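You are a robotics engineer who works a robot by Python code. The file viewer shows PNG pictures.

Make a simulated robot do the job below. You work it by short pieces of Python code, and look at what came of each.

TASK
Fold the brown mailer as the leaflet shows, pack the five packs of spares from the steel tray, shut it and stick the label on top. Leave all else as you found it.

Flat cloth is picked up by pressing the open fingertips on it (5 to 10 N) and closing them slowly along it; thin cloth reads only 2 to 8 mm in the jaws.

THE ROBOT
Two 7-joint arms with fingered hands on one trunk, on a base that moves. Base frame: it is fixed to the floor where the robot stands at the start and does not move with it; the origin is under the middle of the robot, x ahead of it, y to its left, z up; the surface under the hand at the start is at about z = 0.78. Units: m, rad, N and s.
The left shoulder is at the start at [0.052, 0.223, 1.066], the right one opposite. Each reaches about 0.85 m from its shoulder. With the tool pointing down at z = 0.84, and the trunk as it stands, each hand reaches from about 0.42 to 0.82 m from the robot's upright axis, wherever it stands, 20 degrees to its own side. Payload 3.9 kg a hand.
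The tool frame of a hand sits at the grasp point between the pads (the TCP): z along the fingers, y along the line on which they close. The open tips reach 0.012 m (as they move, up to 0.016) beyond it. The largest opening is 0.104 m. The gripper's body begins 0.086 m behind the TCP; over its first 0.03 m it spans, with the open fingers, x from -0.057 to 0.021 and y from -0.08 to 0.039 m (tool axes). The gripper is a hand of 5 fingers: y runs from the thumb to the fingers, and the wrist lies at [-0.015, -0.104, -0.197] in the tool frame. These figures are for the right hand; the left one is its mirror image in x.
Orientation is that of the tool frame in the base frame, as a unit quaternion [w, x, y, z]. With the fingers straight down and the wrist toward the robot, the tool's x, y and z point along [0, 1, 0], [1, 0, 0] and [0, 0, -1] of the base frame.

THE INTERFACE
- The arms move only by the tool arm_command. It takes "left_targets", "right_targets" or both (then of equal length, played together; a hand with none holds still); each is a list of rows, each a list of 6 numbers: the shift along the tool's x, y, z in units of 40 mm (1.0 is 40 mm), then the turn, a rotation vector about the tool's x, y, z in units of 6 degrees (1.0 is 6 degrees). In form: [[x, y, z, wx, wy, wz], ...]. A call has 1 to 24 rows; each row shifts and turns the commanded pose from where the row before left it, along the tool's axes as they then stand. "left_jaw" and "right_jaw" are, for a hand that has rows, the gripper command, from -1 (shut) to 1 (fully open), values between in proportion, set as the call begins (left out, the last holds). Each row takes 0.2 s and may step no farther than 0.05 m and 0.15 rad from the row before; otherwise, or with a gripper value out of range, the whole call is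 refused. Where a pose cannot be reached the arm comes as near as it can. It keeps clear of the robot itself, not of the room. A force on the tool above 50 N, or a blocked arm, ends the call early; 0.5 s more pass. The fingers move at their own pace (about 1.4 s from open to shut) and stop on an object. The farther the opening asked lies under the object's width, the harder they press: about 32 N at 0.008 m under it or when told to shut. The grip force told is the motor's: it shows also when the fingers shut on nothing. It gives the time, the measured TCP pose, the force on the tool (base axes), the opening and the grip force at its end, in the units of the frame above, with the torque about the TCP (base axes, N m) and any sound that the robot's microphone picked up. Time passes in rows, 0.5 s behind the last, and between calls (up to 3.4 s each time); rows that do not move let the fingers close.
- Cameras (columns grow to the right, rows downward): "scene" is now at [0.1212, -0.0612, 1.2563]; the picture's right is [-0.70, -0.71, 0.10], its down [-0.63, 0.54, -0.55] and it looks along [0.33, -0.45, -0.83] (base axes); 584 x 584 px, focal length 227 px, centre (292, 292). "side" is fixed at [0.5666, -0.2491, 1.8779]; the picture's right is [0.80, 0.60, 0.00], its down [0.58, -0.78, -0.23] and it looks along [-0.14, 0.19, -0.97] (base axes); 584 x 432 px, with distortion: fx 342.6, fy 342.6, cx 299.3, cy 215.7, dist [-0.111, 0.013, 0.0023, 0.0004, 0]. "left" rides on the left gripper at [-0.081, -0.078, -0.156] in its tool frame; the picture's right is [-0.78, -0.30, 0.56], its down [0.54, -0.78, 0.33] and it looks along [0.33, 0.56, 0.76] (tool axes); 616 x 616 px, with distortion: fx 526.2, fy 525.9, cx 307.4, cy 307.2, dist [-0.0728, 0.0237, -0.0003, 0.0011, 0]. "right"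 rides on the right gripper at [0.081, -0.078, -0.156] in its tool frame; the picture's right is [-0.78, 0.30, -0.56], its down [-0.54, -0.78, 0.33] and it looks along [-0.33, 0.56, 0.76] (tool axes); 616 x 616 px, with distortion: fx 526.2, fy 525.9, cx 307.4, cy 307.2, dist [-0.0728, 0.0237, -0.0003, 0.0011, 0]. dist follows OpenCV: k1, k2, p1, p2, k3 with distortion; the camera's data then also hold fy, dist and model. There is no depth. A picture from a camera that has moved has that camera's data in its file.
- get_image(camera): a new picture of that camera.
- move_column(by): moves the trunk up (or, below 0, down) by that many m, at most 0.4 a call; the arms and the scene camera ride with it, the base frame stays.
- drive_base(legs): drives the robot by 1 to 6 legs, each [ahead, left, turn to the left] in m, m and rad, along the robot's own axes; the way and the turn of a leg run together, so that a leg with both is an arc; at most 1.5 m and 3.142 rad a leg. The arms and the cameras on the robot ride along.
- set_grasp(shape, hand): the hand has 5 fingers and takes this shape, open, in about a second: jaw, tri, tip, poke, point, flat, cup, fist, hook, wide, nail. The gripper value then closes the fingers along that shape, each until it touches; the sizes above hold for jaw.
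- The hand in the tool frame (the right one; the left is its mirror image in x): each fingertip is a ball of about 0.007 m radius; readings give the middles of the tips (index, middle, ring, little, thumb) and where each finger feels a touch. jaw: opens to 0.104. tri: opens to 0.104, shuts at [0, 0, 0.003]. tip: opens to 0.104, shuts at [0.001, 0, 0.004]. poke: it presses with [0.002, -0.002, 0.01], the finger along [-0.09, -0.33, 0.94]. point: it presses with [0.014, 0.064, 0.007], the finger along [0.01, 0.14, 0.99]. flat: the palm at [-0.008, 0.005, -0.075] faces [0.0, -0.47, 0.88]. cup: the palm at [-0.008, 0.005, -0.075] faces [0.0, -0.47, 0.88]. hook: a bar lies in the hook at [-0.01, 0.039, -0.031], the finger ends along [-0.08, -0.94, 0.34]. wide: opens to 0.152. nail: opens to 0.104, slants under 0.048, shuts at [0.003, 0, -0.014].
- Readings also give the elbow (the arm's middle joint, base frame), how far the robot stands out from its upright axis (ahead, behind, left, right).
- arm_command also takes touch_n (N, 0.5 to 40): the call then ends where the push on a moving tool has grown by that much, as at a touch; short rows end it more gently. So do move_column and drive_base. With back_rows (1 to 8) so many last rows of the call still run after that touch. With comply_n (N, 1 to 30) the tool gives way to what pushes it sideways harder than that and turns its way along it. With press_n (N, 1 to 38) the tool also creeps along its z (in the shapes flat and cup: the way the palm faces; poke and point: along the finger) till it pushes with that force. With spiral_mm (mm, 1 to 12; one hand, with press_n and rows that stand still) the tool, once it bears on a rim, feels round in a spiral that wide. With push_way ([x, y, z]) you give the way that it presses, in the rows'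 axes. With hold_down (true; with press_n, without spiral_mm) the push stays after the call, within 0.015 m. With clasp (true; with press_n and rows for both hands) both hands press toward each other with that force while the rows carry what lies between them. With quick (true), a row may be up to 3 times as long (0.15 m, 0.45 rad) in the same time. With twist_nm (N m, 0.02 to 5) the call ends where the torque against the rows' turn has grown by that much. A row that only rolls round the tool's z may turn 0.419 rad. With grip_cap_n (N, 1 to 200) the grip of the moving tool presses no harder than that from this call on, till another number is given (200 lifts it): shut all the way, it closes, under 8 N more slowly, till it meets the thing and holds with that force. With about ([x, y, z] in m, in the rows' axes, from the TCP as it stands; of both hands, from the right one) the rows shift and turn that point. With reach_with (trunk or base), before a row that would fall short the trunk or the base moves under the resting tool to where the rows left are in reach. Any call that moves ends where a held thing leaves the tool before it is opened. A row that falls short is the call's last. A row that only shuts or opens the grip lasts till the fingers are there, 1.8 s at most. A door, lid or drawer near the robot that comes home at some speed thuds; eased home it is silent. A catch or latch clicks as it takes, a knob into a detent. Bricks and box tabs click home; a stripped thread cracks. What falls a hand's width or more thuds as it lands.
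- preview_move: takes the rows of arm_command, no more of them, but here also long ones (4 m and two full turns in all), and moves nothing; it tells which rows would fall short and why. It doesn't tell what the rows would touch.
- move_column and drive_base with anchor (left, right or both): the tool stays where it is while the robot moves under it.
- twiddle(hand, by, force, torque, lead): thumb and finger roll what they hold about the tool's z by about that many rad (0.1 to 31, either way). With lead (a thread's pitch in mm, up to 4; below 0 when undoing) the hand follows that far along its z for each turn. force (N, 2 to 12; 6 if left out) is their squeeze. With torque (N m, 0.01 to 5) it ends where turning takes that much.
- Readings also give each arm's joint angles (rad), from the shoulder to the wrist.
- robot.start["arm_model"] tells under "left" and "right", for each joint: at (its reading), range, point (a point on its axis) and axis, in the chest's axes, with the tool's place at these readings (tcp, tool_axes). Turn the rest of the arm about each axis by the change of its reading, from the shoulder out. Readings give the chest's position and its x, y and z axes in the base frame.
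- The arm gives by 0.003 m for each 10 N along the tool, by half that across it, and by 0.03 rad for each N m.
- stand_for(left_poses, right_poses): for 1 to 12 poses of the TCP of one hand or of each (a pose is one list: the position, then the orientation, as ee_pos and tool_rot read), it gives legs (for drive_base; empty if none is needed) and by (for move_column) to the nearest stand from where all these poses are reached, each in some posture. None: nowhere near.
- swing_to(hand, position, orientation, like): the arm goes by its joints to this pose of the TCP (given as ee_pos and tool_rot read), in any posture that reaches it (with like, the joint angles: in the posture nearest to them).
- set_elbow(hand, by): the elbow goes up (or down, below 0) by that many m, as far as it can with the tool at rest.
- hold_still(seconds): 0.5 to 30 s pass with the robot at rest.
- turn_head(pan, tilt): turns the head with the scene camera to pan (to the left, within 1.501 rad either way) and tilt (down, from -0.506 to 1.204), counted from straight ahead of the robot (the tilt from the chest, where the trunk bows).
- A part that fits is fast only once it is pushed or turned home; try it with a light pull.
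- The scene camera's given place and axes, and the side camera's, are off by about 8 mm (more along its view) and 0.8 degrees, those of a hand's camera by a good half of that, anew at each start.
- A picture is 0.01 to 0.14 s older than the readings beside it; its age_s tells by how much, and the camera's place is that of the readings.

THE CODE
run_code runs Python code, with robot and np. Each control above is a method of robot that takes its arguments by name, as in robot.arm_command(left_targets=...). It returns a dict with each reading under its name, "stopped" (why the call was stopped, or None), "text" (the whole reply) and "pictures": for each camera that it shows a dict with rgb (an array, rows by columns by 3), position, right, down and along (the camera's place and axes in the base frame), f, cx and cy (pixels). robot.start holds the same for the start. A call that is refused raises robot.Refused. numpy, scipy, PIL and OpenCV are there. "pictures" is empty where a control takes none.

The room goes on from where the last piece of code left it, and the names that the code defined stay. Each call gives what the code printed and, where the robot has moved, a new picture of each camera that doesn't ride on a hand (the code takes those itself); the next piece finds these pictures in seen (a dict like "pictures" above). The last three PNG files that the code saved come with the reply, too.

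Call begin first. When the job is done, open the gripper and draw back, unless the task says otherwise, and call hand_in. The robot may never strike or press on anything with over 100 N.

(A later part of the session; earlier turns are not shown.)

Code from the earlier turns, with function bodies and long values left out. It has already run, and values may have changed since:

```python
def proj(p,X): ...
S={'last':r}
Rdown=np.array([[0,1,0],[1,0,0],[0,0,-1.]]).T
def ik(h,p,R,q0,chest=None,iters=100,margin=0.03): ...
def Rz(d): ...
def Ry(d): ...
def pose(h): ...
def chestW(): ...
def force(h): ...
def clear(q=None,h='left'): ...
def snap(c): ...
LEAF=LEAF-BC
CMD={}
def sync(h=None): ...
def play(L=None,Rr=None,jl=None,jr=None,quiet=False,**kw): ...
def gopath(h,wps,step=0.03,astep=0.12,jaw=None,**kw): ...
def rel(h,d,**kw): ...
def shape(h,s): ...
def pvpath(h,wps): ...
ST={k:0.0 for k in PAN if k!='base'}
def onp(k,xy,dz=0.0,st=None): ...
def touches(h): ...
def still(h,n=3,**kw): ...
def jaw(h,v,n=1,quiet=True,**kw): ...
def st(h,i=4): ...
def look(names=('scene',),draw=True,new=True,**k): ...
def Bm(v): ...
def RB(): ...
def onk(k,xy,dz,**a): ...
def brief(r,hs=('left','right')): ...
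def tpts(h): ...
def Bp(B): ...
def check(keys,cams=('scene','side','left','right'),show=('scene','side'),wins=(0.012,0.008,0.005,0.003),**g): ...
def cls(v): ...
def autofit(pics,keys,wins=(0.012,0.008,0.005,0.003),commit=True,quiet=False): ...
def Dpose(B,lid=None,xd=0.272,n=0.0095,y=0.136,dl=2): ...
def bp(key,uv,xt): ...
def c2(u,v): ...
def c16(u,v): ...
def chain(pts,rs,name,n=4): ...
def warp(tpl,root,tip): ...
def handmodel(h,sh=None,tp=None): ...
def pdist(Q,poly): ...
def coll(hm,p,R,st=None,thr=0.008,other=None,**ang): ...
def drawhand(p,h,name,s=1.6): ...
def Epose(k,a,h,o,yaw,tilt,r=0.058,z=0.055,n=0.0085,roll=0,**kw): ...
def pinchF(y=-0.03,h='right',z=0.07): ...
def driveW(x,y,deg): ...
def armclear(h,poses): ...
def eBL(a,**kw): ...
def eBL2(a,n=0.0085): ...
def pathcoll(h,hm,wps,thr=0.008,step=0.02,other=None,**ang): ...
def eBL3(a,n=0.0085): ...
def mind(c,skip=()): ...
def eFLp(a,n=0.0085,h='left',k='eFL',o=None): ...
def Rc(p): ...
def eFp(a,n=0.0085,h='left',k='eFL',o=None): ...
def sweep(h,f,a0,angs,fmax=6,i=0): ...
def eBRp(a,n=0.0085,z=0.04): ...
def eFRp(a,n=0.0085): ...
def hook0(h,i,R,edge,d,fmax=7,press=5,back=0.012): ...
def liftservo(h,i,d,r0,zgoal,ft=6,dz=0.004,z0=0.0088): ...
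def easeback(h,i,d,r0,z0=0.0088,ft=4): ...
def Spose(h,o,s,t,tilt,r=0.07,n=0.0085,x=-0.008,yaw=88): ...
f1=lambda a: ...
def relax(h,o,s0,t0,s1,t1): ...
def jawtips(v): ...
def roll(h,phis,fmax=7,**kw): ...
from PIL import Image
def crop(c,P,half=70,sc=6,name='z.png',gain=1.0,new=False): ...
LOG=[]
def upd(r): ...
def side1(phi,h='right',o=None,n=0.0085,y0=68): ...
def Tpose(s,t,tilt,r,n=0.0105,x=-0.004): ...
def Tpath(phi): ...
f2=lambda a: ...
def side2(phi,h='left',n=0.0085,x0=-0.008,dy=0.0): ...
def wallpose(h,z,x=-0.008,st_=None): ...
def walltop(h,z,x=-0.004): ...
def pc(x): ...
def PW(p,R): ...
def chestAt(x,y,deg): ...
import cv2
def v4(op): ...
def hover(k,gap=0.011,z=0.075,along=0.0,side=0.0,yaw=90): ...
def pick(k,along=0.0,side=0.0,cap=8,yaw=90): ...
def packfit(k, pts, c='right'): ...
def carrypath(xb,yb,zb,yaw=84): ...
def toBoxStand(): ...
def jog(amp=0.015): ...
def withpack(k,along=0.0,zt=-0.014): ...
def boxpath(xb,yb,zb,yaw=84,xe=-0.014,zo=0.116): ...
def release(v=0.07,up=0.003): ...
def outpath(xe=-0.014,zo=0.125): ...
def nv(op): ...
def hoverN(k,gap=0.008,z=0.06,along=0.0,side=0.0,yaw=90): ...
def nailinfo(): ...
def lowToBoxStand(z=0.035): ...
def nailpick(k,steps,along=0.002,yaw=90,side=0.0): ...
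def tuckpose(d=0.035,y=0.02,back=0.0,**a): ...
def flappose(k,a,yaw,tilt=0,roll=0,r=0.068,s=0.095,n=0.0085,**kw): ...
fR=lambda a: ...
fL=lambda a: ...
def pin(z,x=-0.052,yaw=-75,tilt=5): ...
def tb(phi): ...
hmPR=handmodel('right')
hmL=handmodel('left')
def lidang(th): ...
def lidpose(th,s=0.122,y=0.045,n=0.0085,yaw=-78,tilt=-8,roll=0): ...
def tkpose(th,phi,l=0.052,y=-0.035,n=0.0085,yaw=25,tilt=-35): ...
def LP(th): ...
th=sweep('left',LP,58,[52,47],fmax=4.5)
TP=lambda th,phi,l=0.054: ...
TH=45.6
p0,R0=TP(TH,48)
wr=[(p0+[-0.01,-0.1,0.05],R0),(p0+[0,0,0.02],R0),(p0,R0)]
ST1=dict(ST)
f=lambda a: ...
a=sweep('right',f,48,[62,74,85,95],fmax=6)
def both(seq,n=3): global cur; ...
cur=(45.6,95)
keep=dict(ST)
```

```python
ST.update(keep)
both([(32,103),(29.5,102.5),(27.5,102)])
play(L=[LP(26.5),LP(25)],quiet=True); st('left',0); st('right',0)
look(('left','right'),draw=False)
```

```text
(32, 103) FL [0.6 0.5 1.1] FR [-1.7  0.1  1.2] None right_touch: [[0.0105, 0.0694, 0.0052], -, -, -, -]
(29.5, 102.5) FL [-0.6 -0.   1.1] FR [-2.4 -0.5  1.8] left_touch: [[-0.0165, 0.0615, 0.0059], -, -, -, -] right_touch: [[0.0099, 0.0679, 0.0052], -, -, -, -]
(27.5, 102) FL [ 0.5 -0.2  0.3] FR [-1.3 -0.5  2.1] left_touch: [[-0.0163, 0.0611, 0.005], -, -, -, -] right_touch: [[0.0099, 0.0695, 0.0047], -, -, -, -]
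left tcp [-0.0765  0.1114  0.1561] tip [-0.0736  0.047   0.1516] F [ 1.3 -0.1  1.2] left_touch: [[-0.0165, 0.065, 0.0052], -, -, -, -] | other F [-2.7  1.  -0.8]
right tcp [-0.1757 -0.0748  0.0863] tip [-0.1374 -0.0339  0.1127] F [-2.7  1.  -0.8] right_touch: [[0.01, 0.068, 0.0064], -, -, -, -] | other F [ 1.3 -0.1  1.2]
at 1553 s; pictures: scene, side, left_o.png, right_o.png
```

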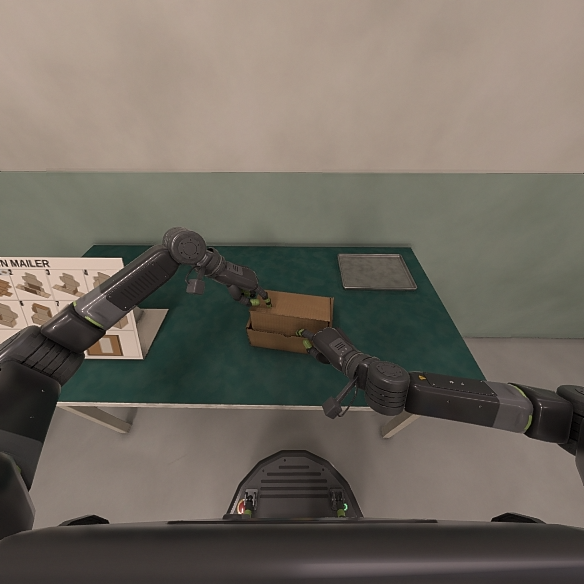

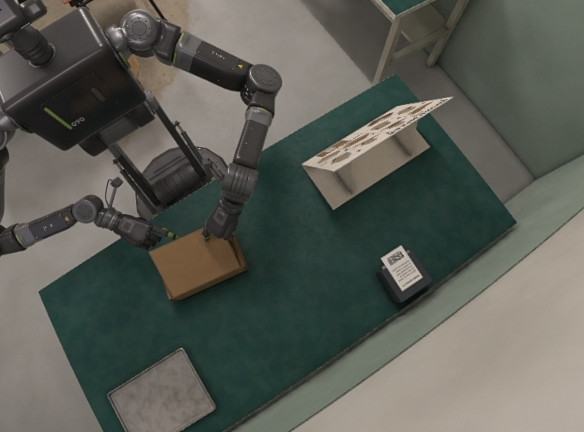

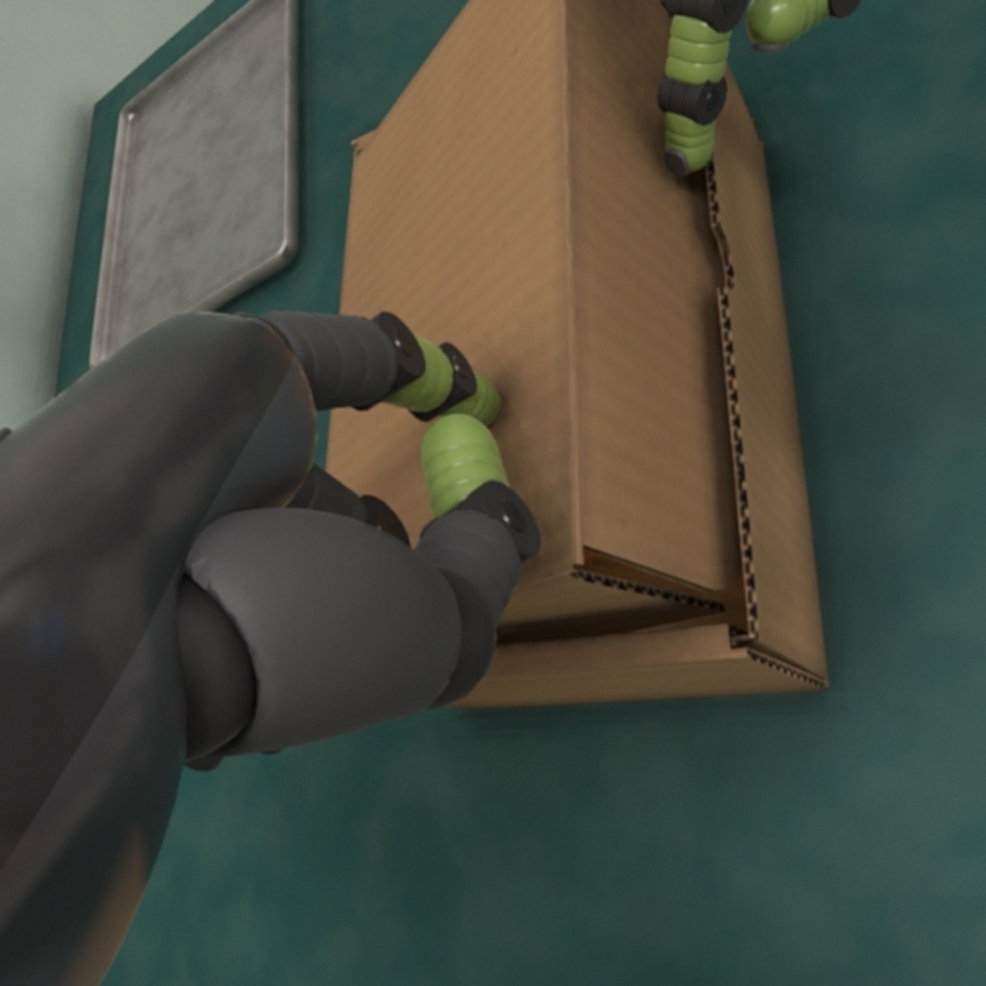

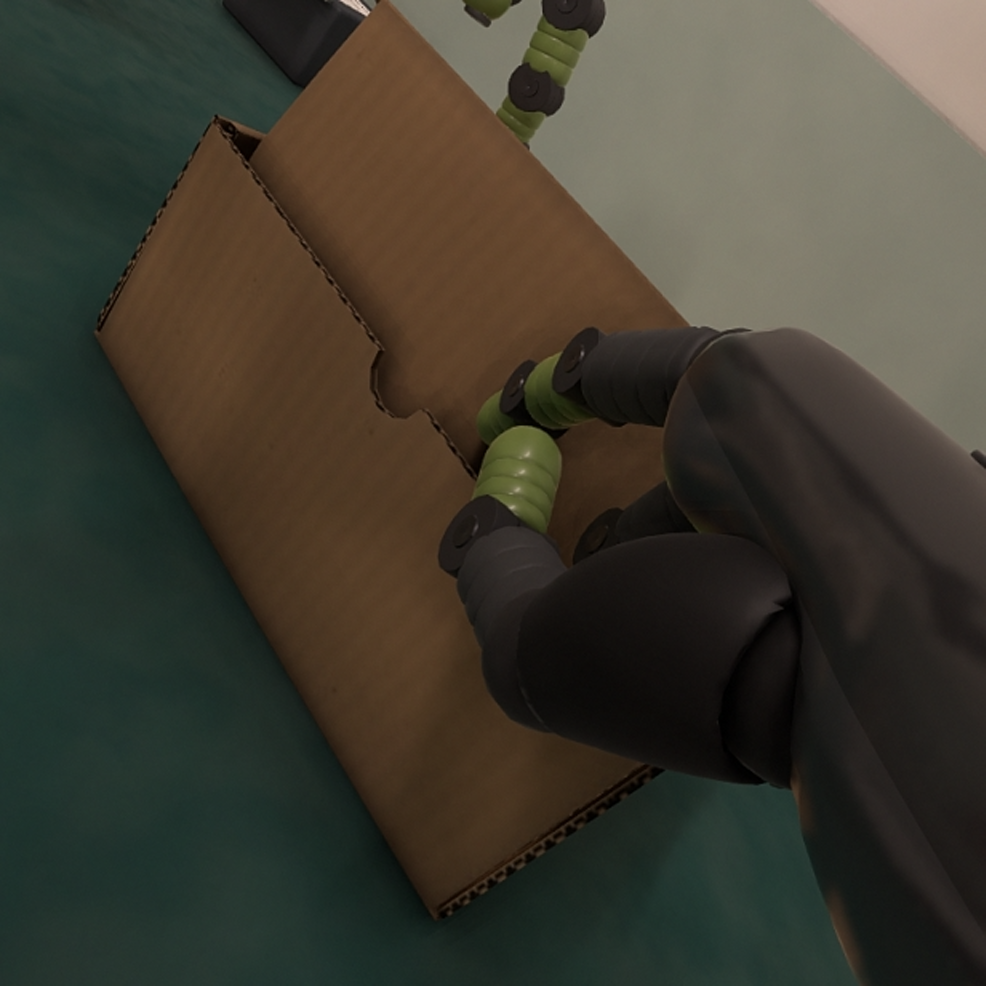

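```python
p,R=CMD['right']; gopath('right',[(p+RB()@[-0.008,0,0.002],R),(p+RB()@[-0.025,-0.01,0.006],R)],step=0.004,quiet=True); st('left',0)
gopath('right',[(p+RB()@[-0.03,-0.10,0.03],R)],step=0.02,quiet=True)
th=sweep('left',LP,25,[20,15,10,6,3,1],fmax=9)
look(('left','right'),draw=False)
```

```text
left tcp [-0.0767  0.1109  0.1557] tip [-0.0741  0.0475  0.1526] F [ 0. -1.  2.] left_touch: [[-0.0184, 0.0658, 0.0047], -, -, -, -] | other F [ 0.8  0.5 -0.1]
20 left tcp [-0.0823  0.1114  0.1456] tip [-0.0786  0.0485  0.1416] F [0.4 1.3 2.9] left_touch: [[-0.0169, 0.0647, 0.0056], -, -, -, -] | other F [ 0.5 -0.6 -0.4]
15 left tcp [-0.0854  0.1125  0.1353] tip [-0.0828  0.0485  0.1304] F [ 0.2 -0.3  1.8] left_touch: [[-0.0165, 0.0661, 0.0047], -, -, -, -] | other F [-0.3  0.3  0.4]
10 left tcp [-0.0893  0.1119  0.1269] tip [-0.087   0.0479  0.122 ] F [ 0.7 -0.7  1.2] left_touch: [[-0.0148, 0.0624, 0.0064], -, -, -, -] | other F [-0.7 -0.  -0.1]
6 left tcp [-0.0904  0.1139  0.1185] tip [-0.0885  0.0505  0.1146] F [ 0.2 -0.7  0.9] left_touch: [[-0.0161, 0.0644, 0.006], -, -, -, -] | other F [ 0.1  0.  -0.7]
3 left tcp [-0.091   0.1151  0.1114] tip [-0.0892  0.0527  0.1071] F [-1.  -0.2  1.6] left_touch: [[-0.0139, 0.0618, 0.007], -, -, -, -] | other F [-0.7  0.1  0.7]
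1 left tcp [-0.092   0.1155  0.107 ] tip [-0.0896  0.051   0.1034] F [-0.6  0.5  0.7] left_touch: [[-0.014, 0.063, 0.0058], -, -, -, -] | other F [ 1.  -0.1  0.7]
at 1564 s; pictures: scene, side, left_o.png, right_o.png
```

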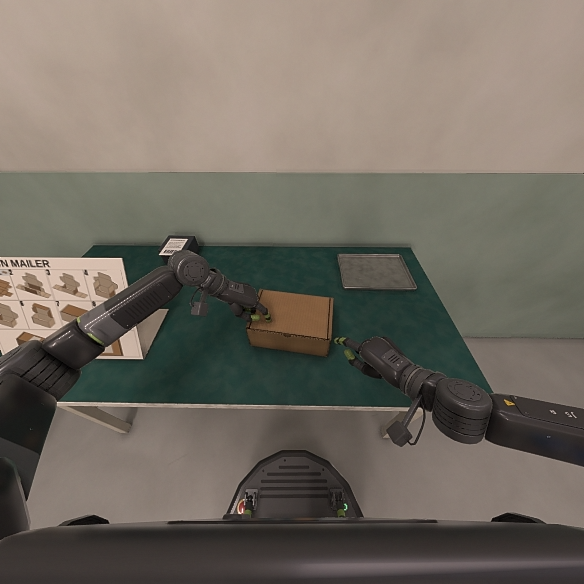

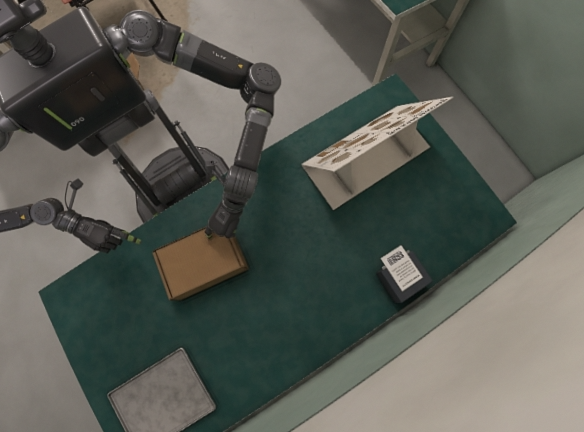

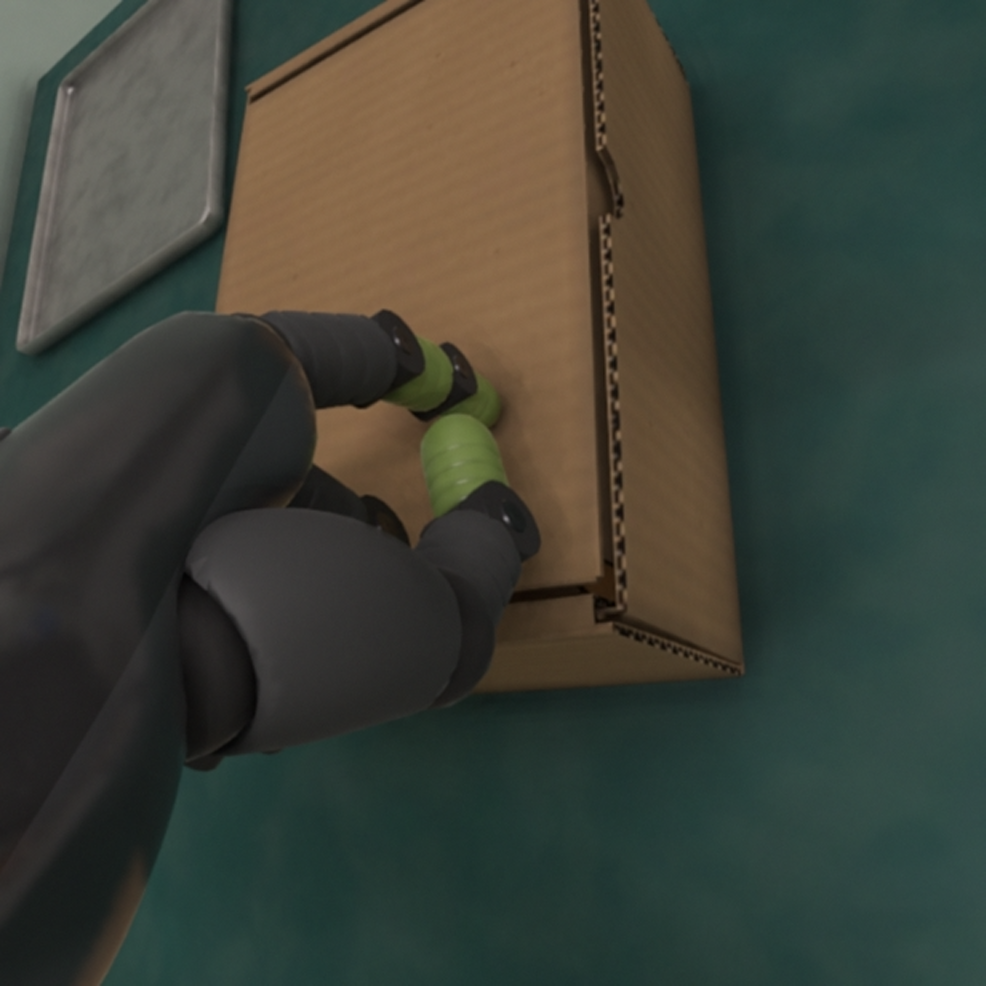

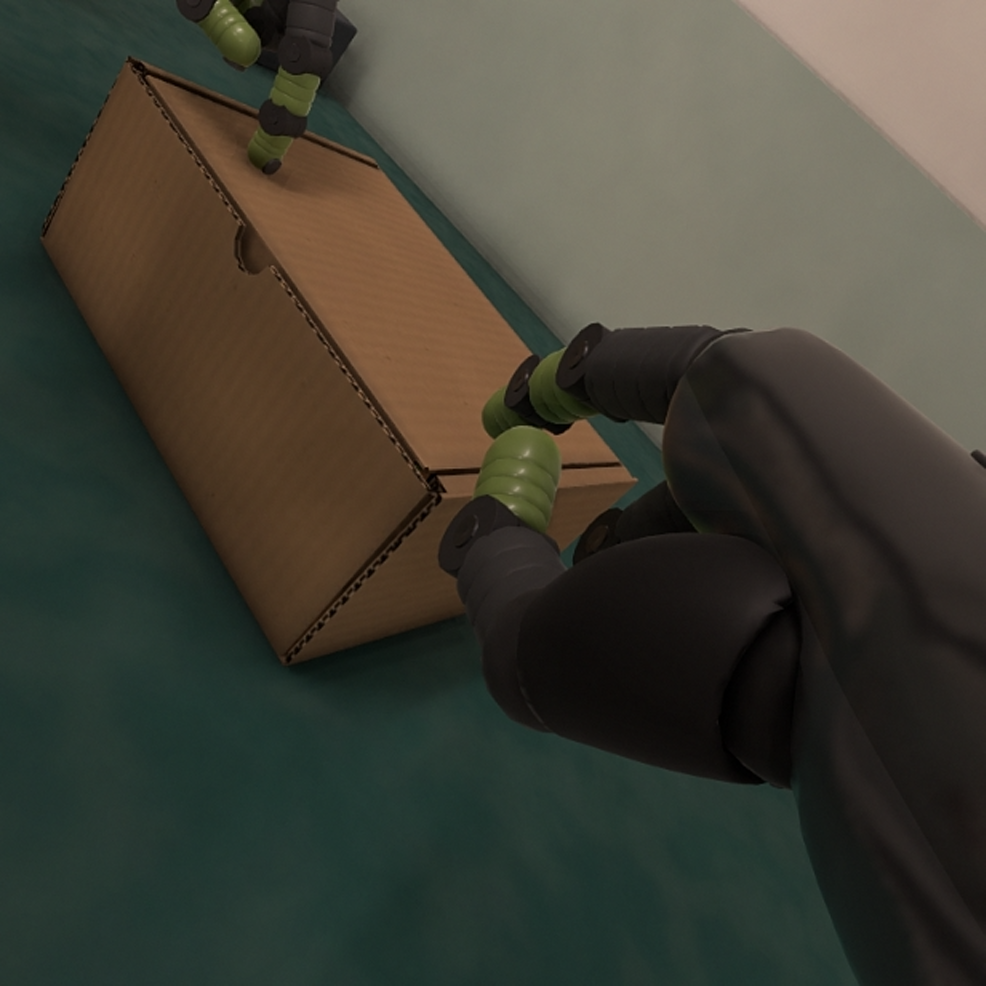

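```python
sync('left'); rel('left',(0,0,-0.004),step=0.001,touch_n=3,quiet=True); st('left',0); print(LOG[-2:])
sync('left'); rel('left',(0,0,0.03),step=0.005,quiet=True); st('left',0)
upd(robot.hold_still(seconds=3))
check(['x','y','yaw','lid','B','F'],cams=('right','left','side'),show=(),tuck=88,lid=90)
print('theta',180-ST['B']-ST['lid'])
look(('left','right'),draw=False,new=False)
```

```text
left tcp [-0.0925  0.1155  0.1024] tip [-0.091   0.0524  0.0967] F [0.4 0.4 1.4] left_touch: [[-0.0133, 0.0628, 0.0068], -, -, -, -] | other F [ 0.1  0.8 -0.4]
[(952.5, 'heard: click, click'), (1042.0, 'heard: thud')]
left tcp [-0.0937  0.1167  0.1327] tip [-0.0926  0.0526  0.1288] F [-0.2  0.3 -0.1] None | other F [0.9 0.5 0.9]
{'x': -0.0559, 'y': -0.0152, 'yaw': -8.7, 'lid': 89.9, 'B': 91.8, 'F': 88.8} {'lid': 121, 'B': 50, 'F': 95} [[-0.5, 0.1, 0.1], [0.1, 0.3, 0.6], [0.4, -0.5, -0.2]]
theta -1.6443067762591
at 1570 s; pictures: scene, side, left_o.png, right_o.png
```

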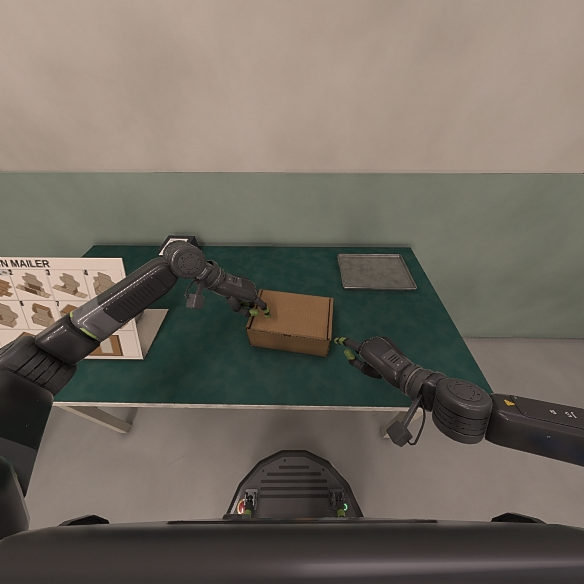

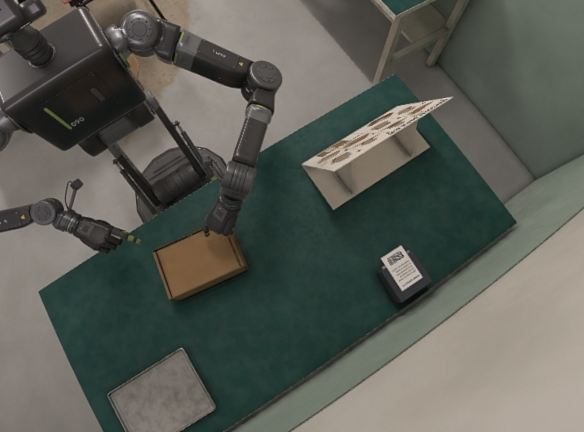

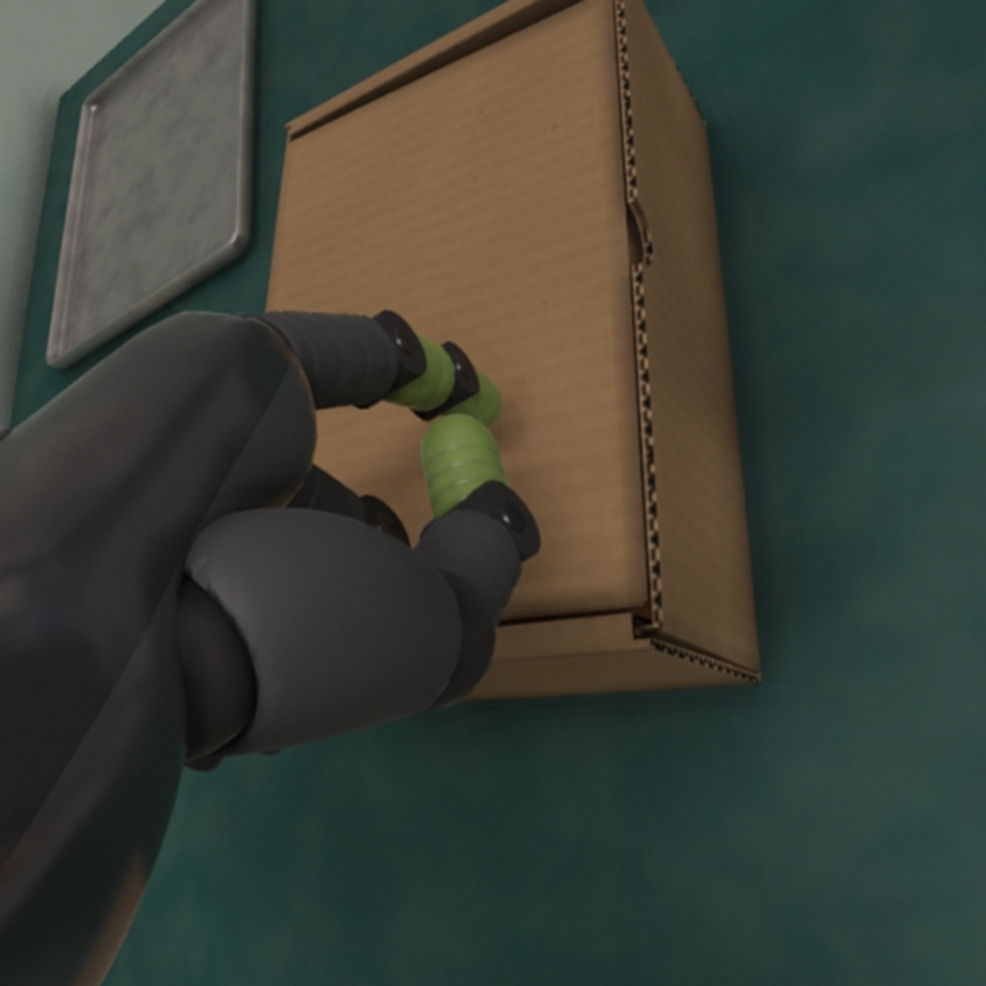

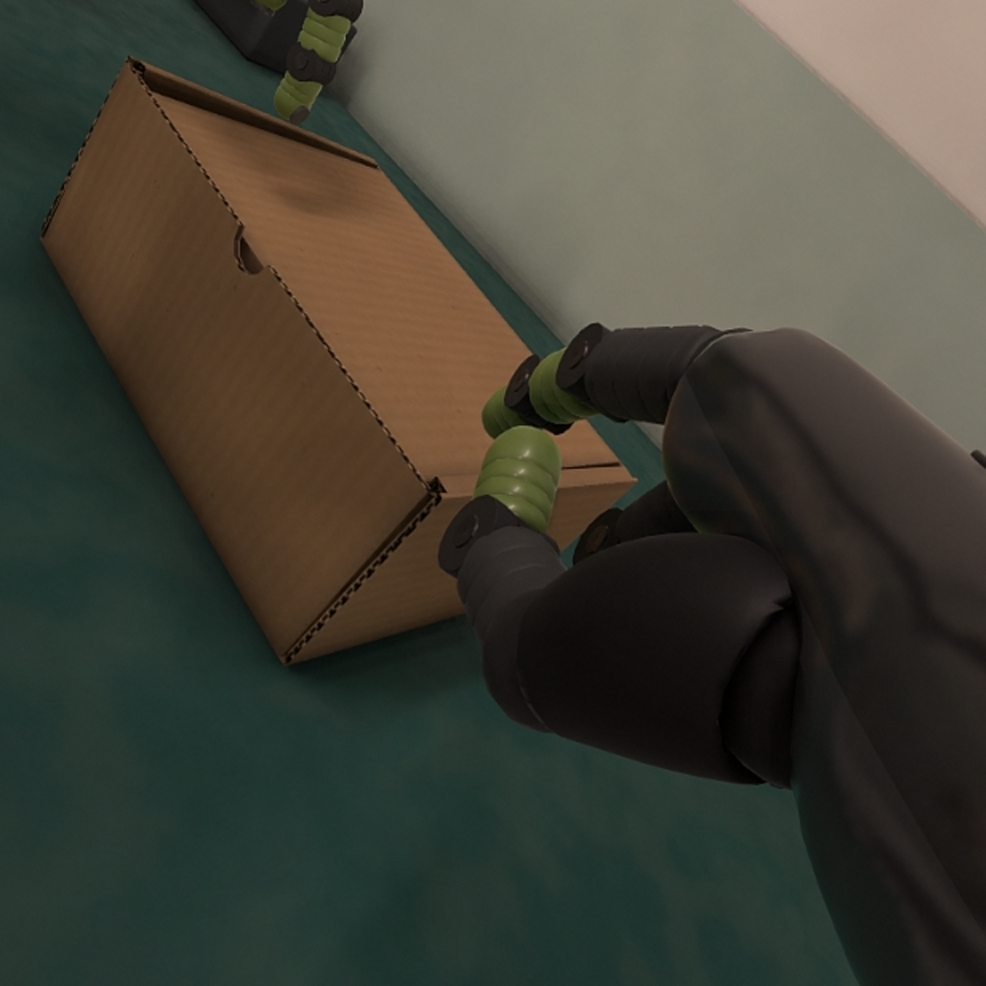

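```python
sync(); gopath('left',[((-0.10,0.16,0.24),Rz(-55)@Ry(-10)@Rdown)],quiet=True)
p,R=CMD['right']; gopath('right',[((-0.14,-0.30,0.2),Rz(55)@Ry(-20)@Rdown)],quiet=True); sync()
print([f for f in __import__('os').listdir('.') if f.endswith('png')][:80])
print(LEAF[::max(1,len(LEAF)//12)].round(3))
# camera axes in tool frame for left
cp=np.array([-0.081,-0.078,-0.156]); cal=np.array([0.33,0.56,0.76]); cdn=np.array([0.54,-0.78,0.33]); crt=np.array([-0.78,-0.30,0.56])
S['scene']=snap('scene'); S['side']=snap('side')
crop('side',(0.33,0.49,0.07),half=45,sc=10,name='z.png')
```

```text
['r.png', 'oL2.png', 'o_scene.png', 'a.png', 'leaf1.png', 'h.png', 'scene.png', 'o_floor.png', 'side_o.png', 't3.png', 'right_o.png', 'z3.png', 'z1.png', 'h2.png', 'o1.png', 'left_o.png', 'z.png', 't2.png', 'oL.png', 'oS.png', 'left.png', 'ts.png', 'z2.png', 'oR.png', 'scene_o.png', 'r0.png', 't1.png', 'o_side.png', 'side.png', 'b.png', 'right.png', 't1o.png']
[[ 0.004  0.857  0.249]
 [-0.005  0.572  0.235]
 [-0.021  0.729  0.209]
 [-0.03   0.444  0.196]
 [-0.046  0.602  0.17 ]
 [-0.063  0.759  0.144]
 [-0.071  0.474  0.131]
 [-0.088  0.631  0.105]
 [-0.105  0.789  0.078]
 [-0.113  0.503  0.065]
 [-0.13   0.661  0.039]
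 [-0.146  0.818  0.013]
 [-0.155  0.533  0.   ]]
at 1574 s; pictures: scene, side, z.png
```

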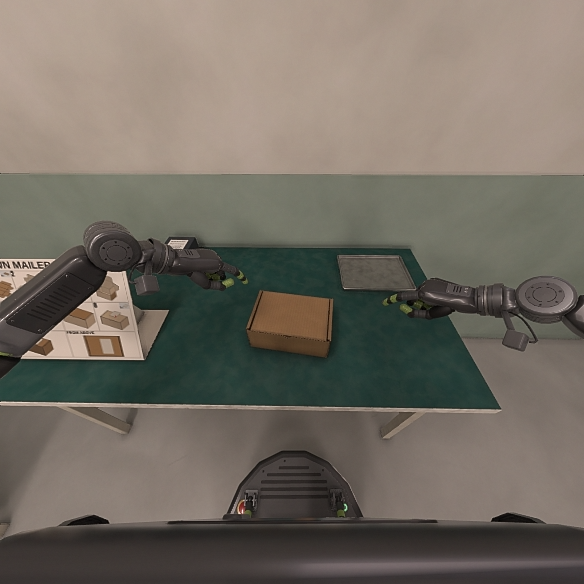

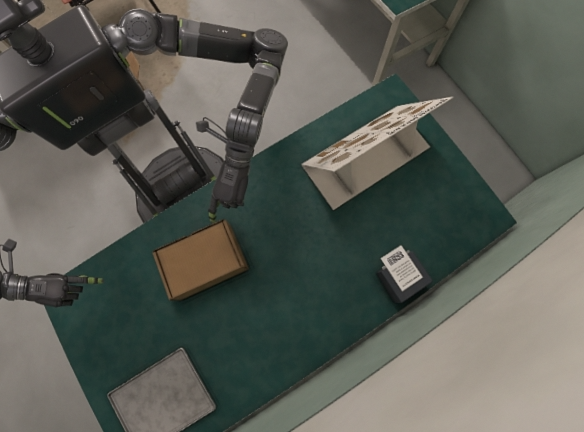

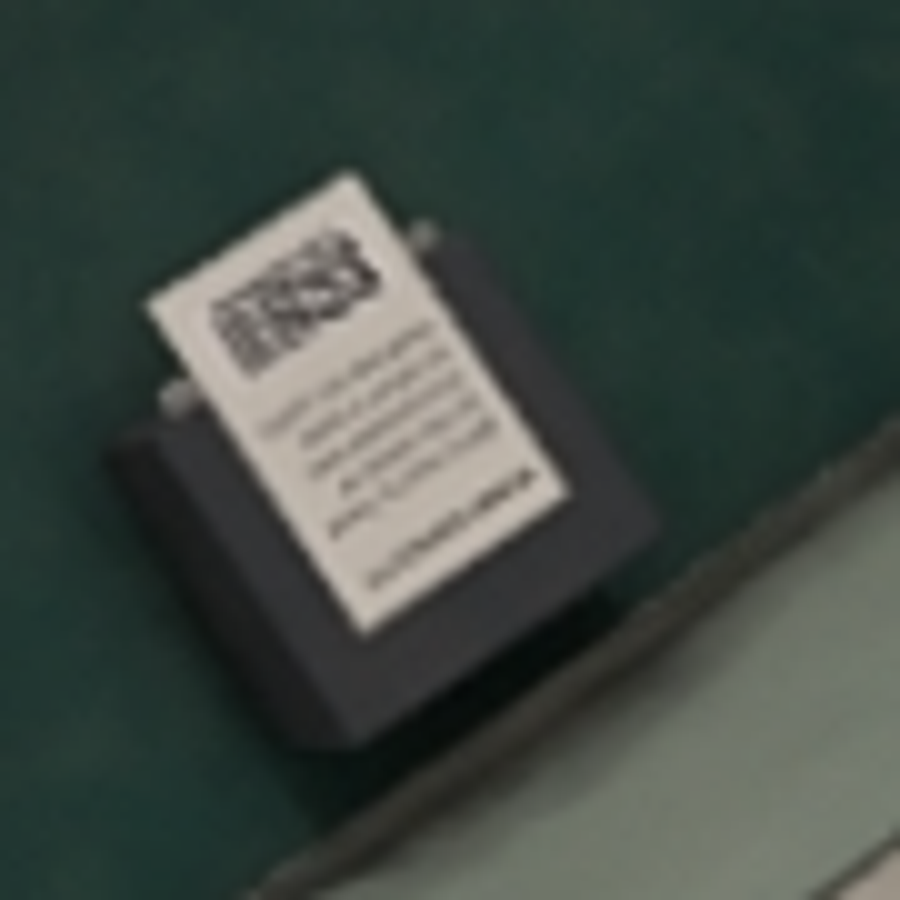

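```python
import os; print(os.getcwd()); im=Image.open('leaf1.png'); print(im.size); im.save('z.png')
```

```text
/workdir/runs/start0
(1200, 1100)
at 1574 s; pictures: z.png
```

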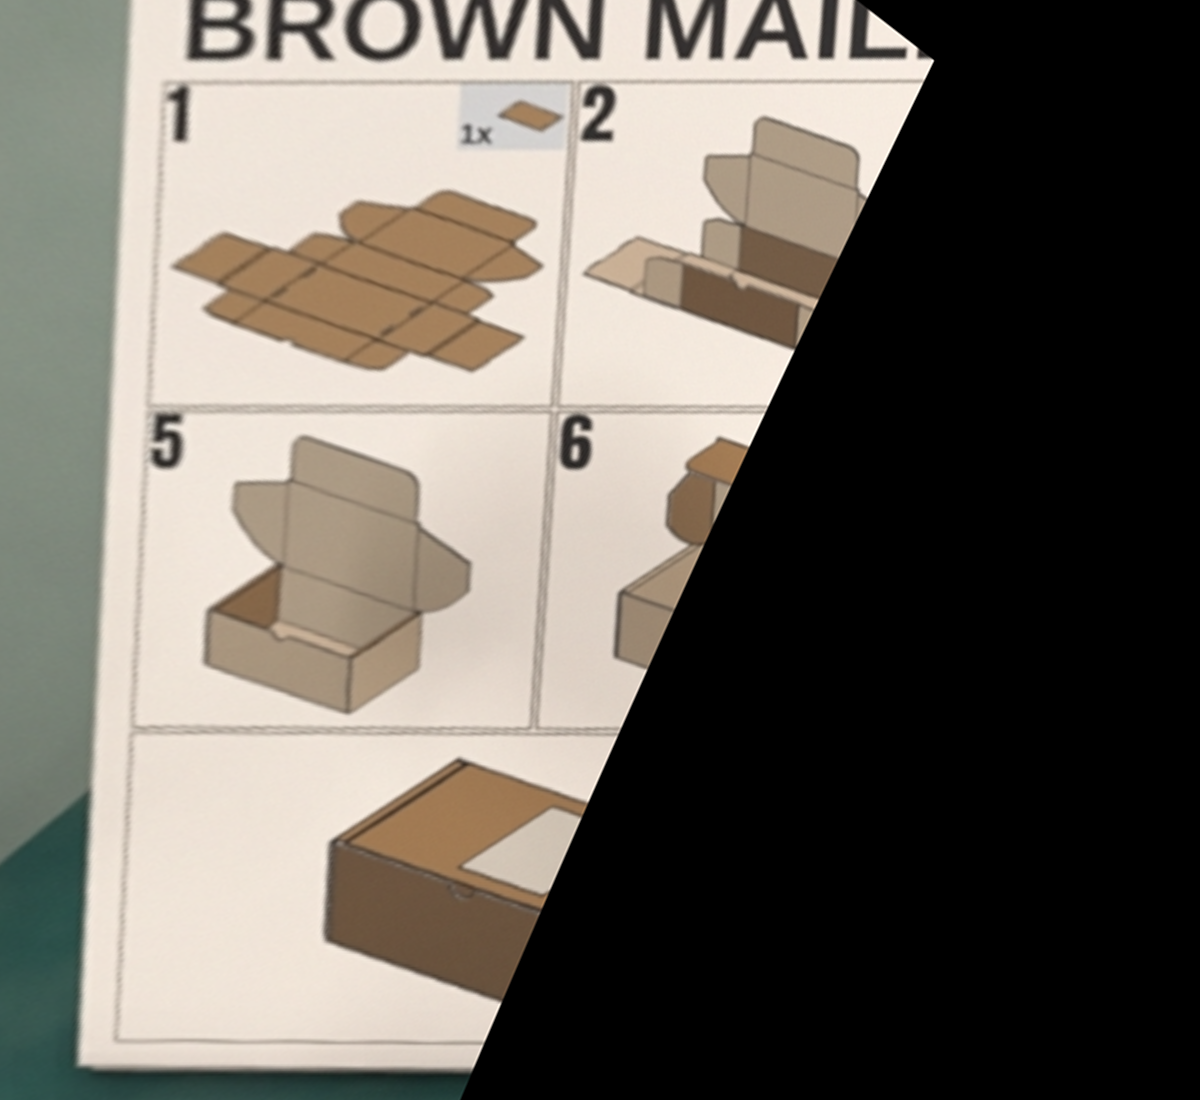

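```python
Tg=np.array([-0.115,0.52,0.07])
best=None
for yaw in (10,25,40):
  for tilt in (-10,-25):
    R=Rz(yaw)@Ry(tilt)@Rdown
    d=R@(cal+0.22*crt+0.05*cdn); d/=np.linalg.norm(d)
    camp=Tg-0.34*d; p=camp-R@cp
    c=coll(hmL,p,R); q,e=ik('left',p,R,np.array(S['last']['left_joint angles']),chestW())
    X=hmL[1]@R.T+p; dl=(np.linalg.norm(X[:,None]-LEAF[None],axis=2).min(1)-hmL[2]).min()
    print(yaw,tilt,p.round(3),camp.round(2),round(dl,3),round(e,4),q.round(2),c)
```

```text
10 -10 [-0.213  0.522  0.198] [-0.3   0.42  0.34] 0.102 0.0003 [ 0.69  2.   -1.15  2.01  1.12 -0.29  0.73] []
10 -25 [-0.243  0.517  0.168] [-0.36  0.41  0.28] 0.123 0.0001 [ 1.81  2.18 -2.1   2.11  0.77 -0.3   0.57] []
25 -10 [-0.211  0.497  0.198] [-0.27  0.38  0.34] 0.101 0.0001 [ 0.73  1.94 -1.12  2.18  0.68 -0.66  1.35] []
25 -25 [-0.238  0.484  0.168] [-0.33  0.35  0.28] 0.119 0.0 [ 1.28  1.97 -1.85  2.32 -0.12 -0.74  1.79] []
40 -10 [-0.201  0.473  0.198] [-0.23  0.34  0.34] 0.097 0.0001 [ 0.59  1.8  -0.89  2.26  0.63 -1.09  1.62] []
40 -25 [-0.224  0.454  0.168] [-0.28  0.3   0.28] 0.112 0.0002 [ 0.58  1.74 -1.2   2.42  0.   -1.29  2.01] []
at 1574 s; pictures: none, as the robot has not moved
```

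```python
R=Rz(5)@Ry(-10)@Rdown; p=np.array([-0.215,0.53,0.20])
wl=[((-0.20,0.33,0.25),Rz(-25)@Ry(-10)@Rdown),(p,R)]
sync('left'); print(pathcoll('left',hmL,wl))
if pvpath('left',wl):
    gopath('left',wl,quiet=True); print(S['bad'],clear()); S['left']=snap('left')
    # rectify onto the leaflet's plane
    o=np.array([-0.155,0.86,0.0]); up=np.array([0.159,0,0.2485]); L_=np.linalg.norm(up); up/=L_
    res_=0.00025; U,V=np.meshgrid(np.arange(0.18,0.47,res_),np.arange(0.22,-0.01,-res_))
    P=o+U[...,None]*np.array([0,-1,0])+V[...,None]*up
    uv=np.array(proj(S['left'],P.reshape(-1,3))).reshape(*U.shape,2).astype(np.float32)
    im=cv2.remap(S['left']['rgb'],uv[...,0],uv[...,1],cv2.INTER_CUBIC); Image.fromarray(im).save('z.png'); Image.fromarray(S['left']['rgb']).save('r.png')
```

```text
{}
every row is in reach
False 0.1
at 1578 s; pictures: scene, side, z.png, r.png
```

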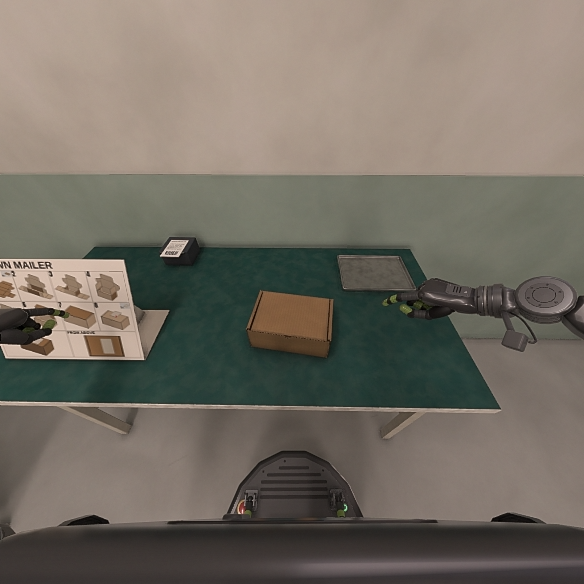

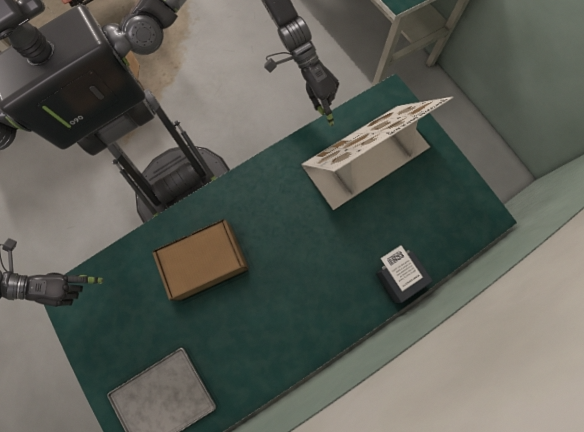

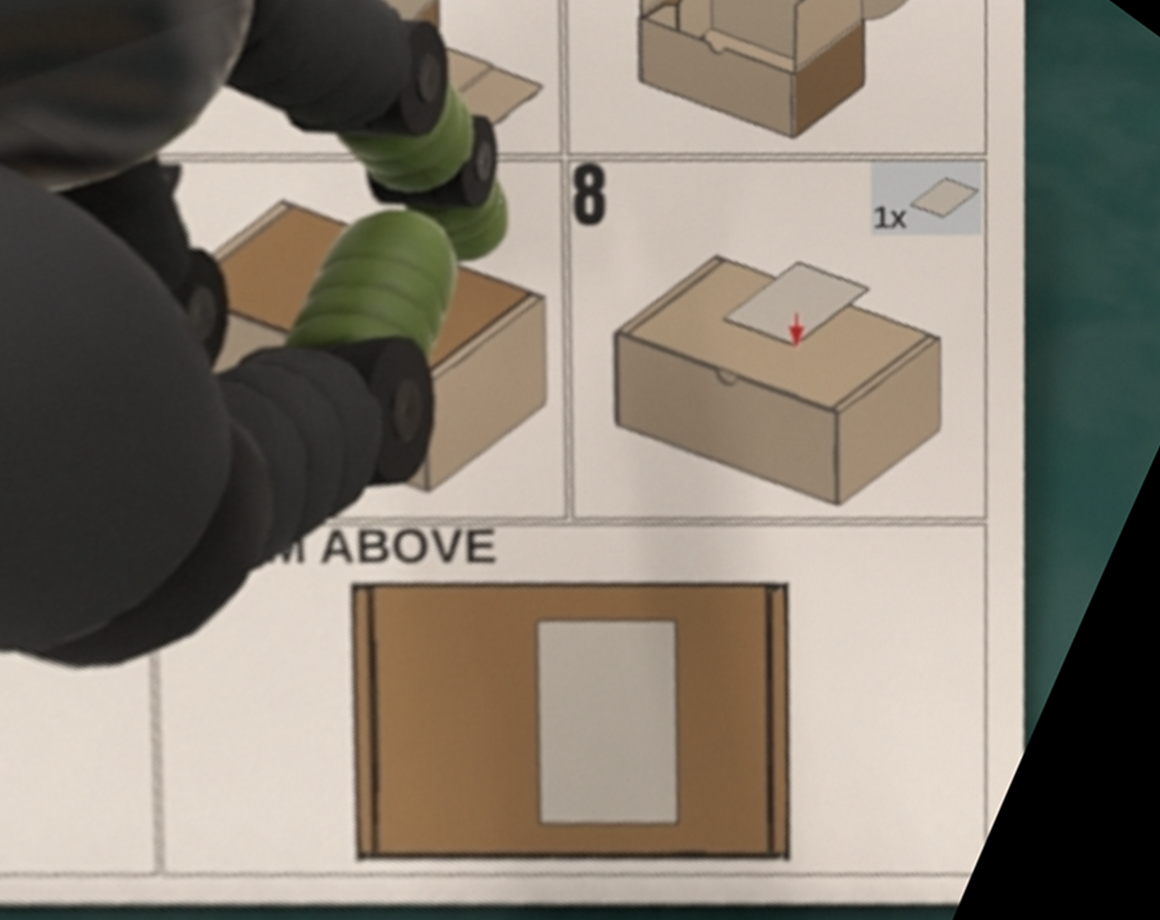

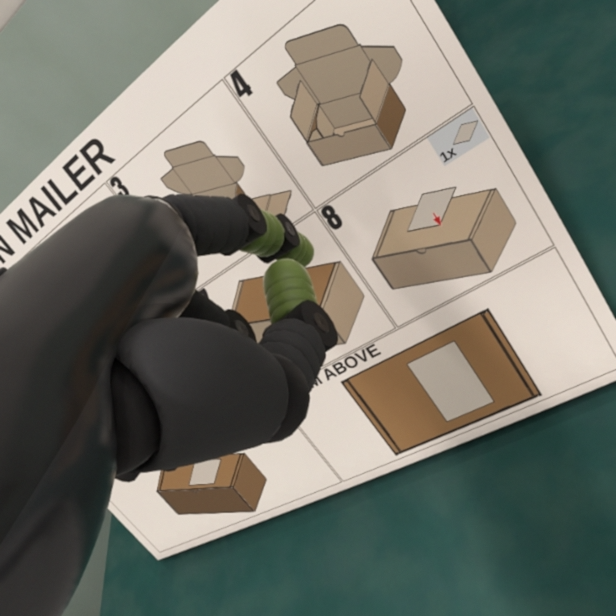

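```python
sync(); gopath('left',[((-0.24,0.42,0.28),Rz(-15)@Ry(-12)@Rdown),((-0.22,0.29,0.33),Rz(-50)@Ry(-12)@Rdown)],quiet=True); print(S['bad'])
gopath('right',[((-0.10,-0.28,0.26),Rz(40)@Ry(-25)@Rdown)],quiet=True); print(S['bad'])
shape('right','jaw'); sync(); jaw('right',-0.3,4); sync()
r=upd(robot.drive_base(legs=[[0.,0.,float(np.radians(33))]])); sync(); brief(r)
driveW(-0.45,0.20,33); upd(robot.turn_head(pan=-0.15,tilt=0.75)); print(clear())
```

```text
False
False
t=1588.4 | left p=[-0.4553  0.4264  0.332 ] F=[0.5 0.6 0.1] op=0.0000 g=0.0 el=[-0.89  0.42  0.46] | right p=[-0.0312  0.0194  0.2591] F=[-0.3 -0.1 -0.2] op=0.0381 g=0.0 el=[-0.19 -0.43  0.42]
[-0.0497, -0.0101, 0.238] None
[-0.4493  0.2008  0.    ] 32.636395524113595
t=1590.7 | left p=[-0.3322  0.6477  0.3296] F=[0.8 0.9 1.1] op=0.0000 g=0.1 el=[-0.76  0.66  0.46] | right p=[0.0785 0.2291 0.2601] F=[0.5 0.5 0.8] op=0.0381 g=0.1 el=[-0.09 -0.22  0.42]
0.275
at 1592 s; pictures: scene, side
```

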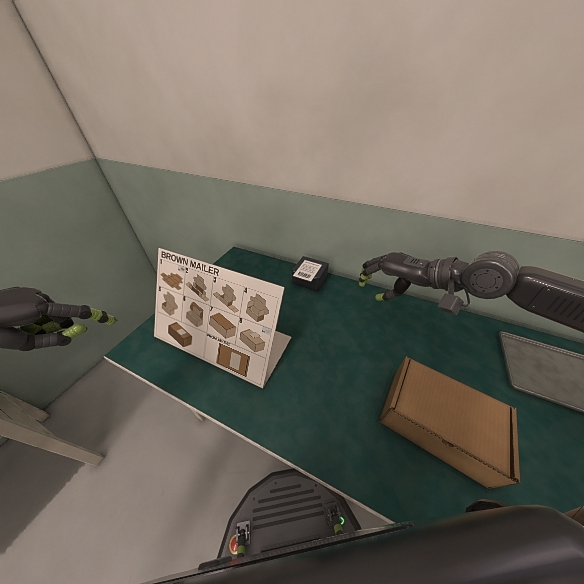

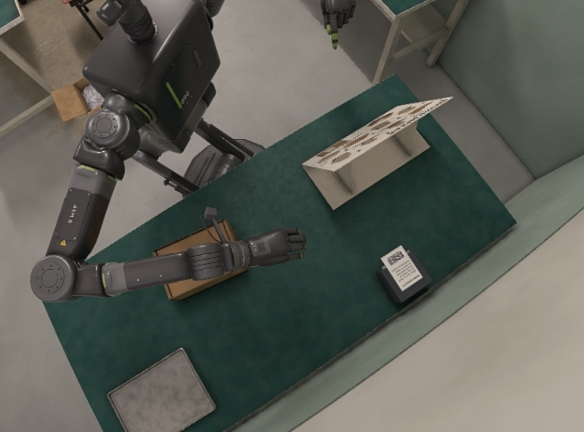

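```python
hmJR=handmodel('right')
cpR=np.array([0.081,-0.078,-0.156]); calR=np.array([-0.33,0.56,0.76]); crtR=np.array([-0.78,0.30,-0.56]); cdnR=np.array([-0.54,-0.78,0.33])
Tg=np.array([0.31,0.49,0.06]); V=[]
for yaw,tilt,dist in ((60,-35,0.34),(40,-8,0.33)):
    R=Rz(yaw)@Ry(tilt)@Rdown; d=R@(calR-0.22*crtR-0.05*cdnR); d/=np.linalg.norm(d)
    camp=Tg-dist*d; p=camp-R@cpR; q,e=ik('right',p,R,np.array(S['last']['right_joint angles']),chestW())
    print(p.round(3),camp.round(2),round(e,4),q.round(2),coll(hmJR,p,R),clear(q,'right')); V.append((p,R))
sync('right'); pvpath('right',V)
```

```text
[0.264 0.336 0.111] [0.12 0.24 0.19] 0.0002 [ 1.42  0.77 -2.04  1.1   1.18  0.31  0.49] [] 0.242
[0.251 0.39  0.169] [0.12 0.39 0.31] 0.0002 [ 1.45  0.59 -1.57  1.11  1.09 -0.75  0.6 ] [] 0.163
every row is in reach
at 1592 s; pictures: scene, side
```

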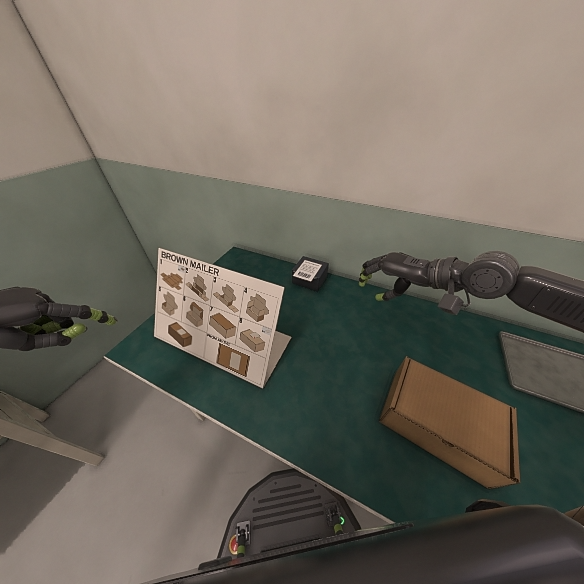

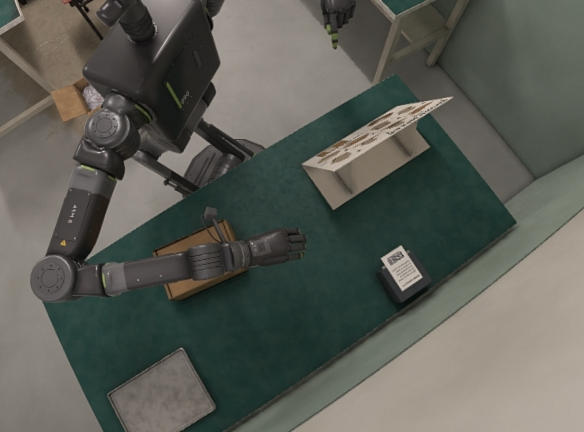

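```python
PV=[]
for i,(p,R) in enumerate(V):
    gopath('right',[(p,R)],step=0.025,quiet=True); still('right',2,quiet=True); brief(S['last'],('right',)); s_=snap('right'); PV.append(s_)
    Image.fromarray(np.clip(s_['rgb']*1.3,0,255).astype('uint8')).resize((1232,1232),Image.BICUBIC).save('v%d.png'%i)
```

```text
t=1595.6 | right p=[0.2653 0.3365 0.1113] F=[0.3 0.4 0.1] op=0.0381 g=0.0 el=[-0.04 -0.05  0.27]
t=1598.8 | right p=[0.2511 0.3895 0.168 ] F=[-0.4 -0.6 -0.8] op=0.0381 g=0.2 el=[0.01 0.03 0.37]
at 1599 s; pictures: scene, side, v0.png, v1.png
```

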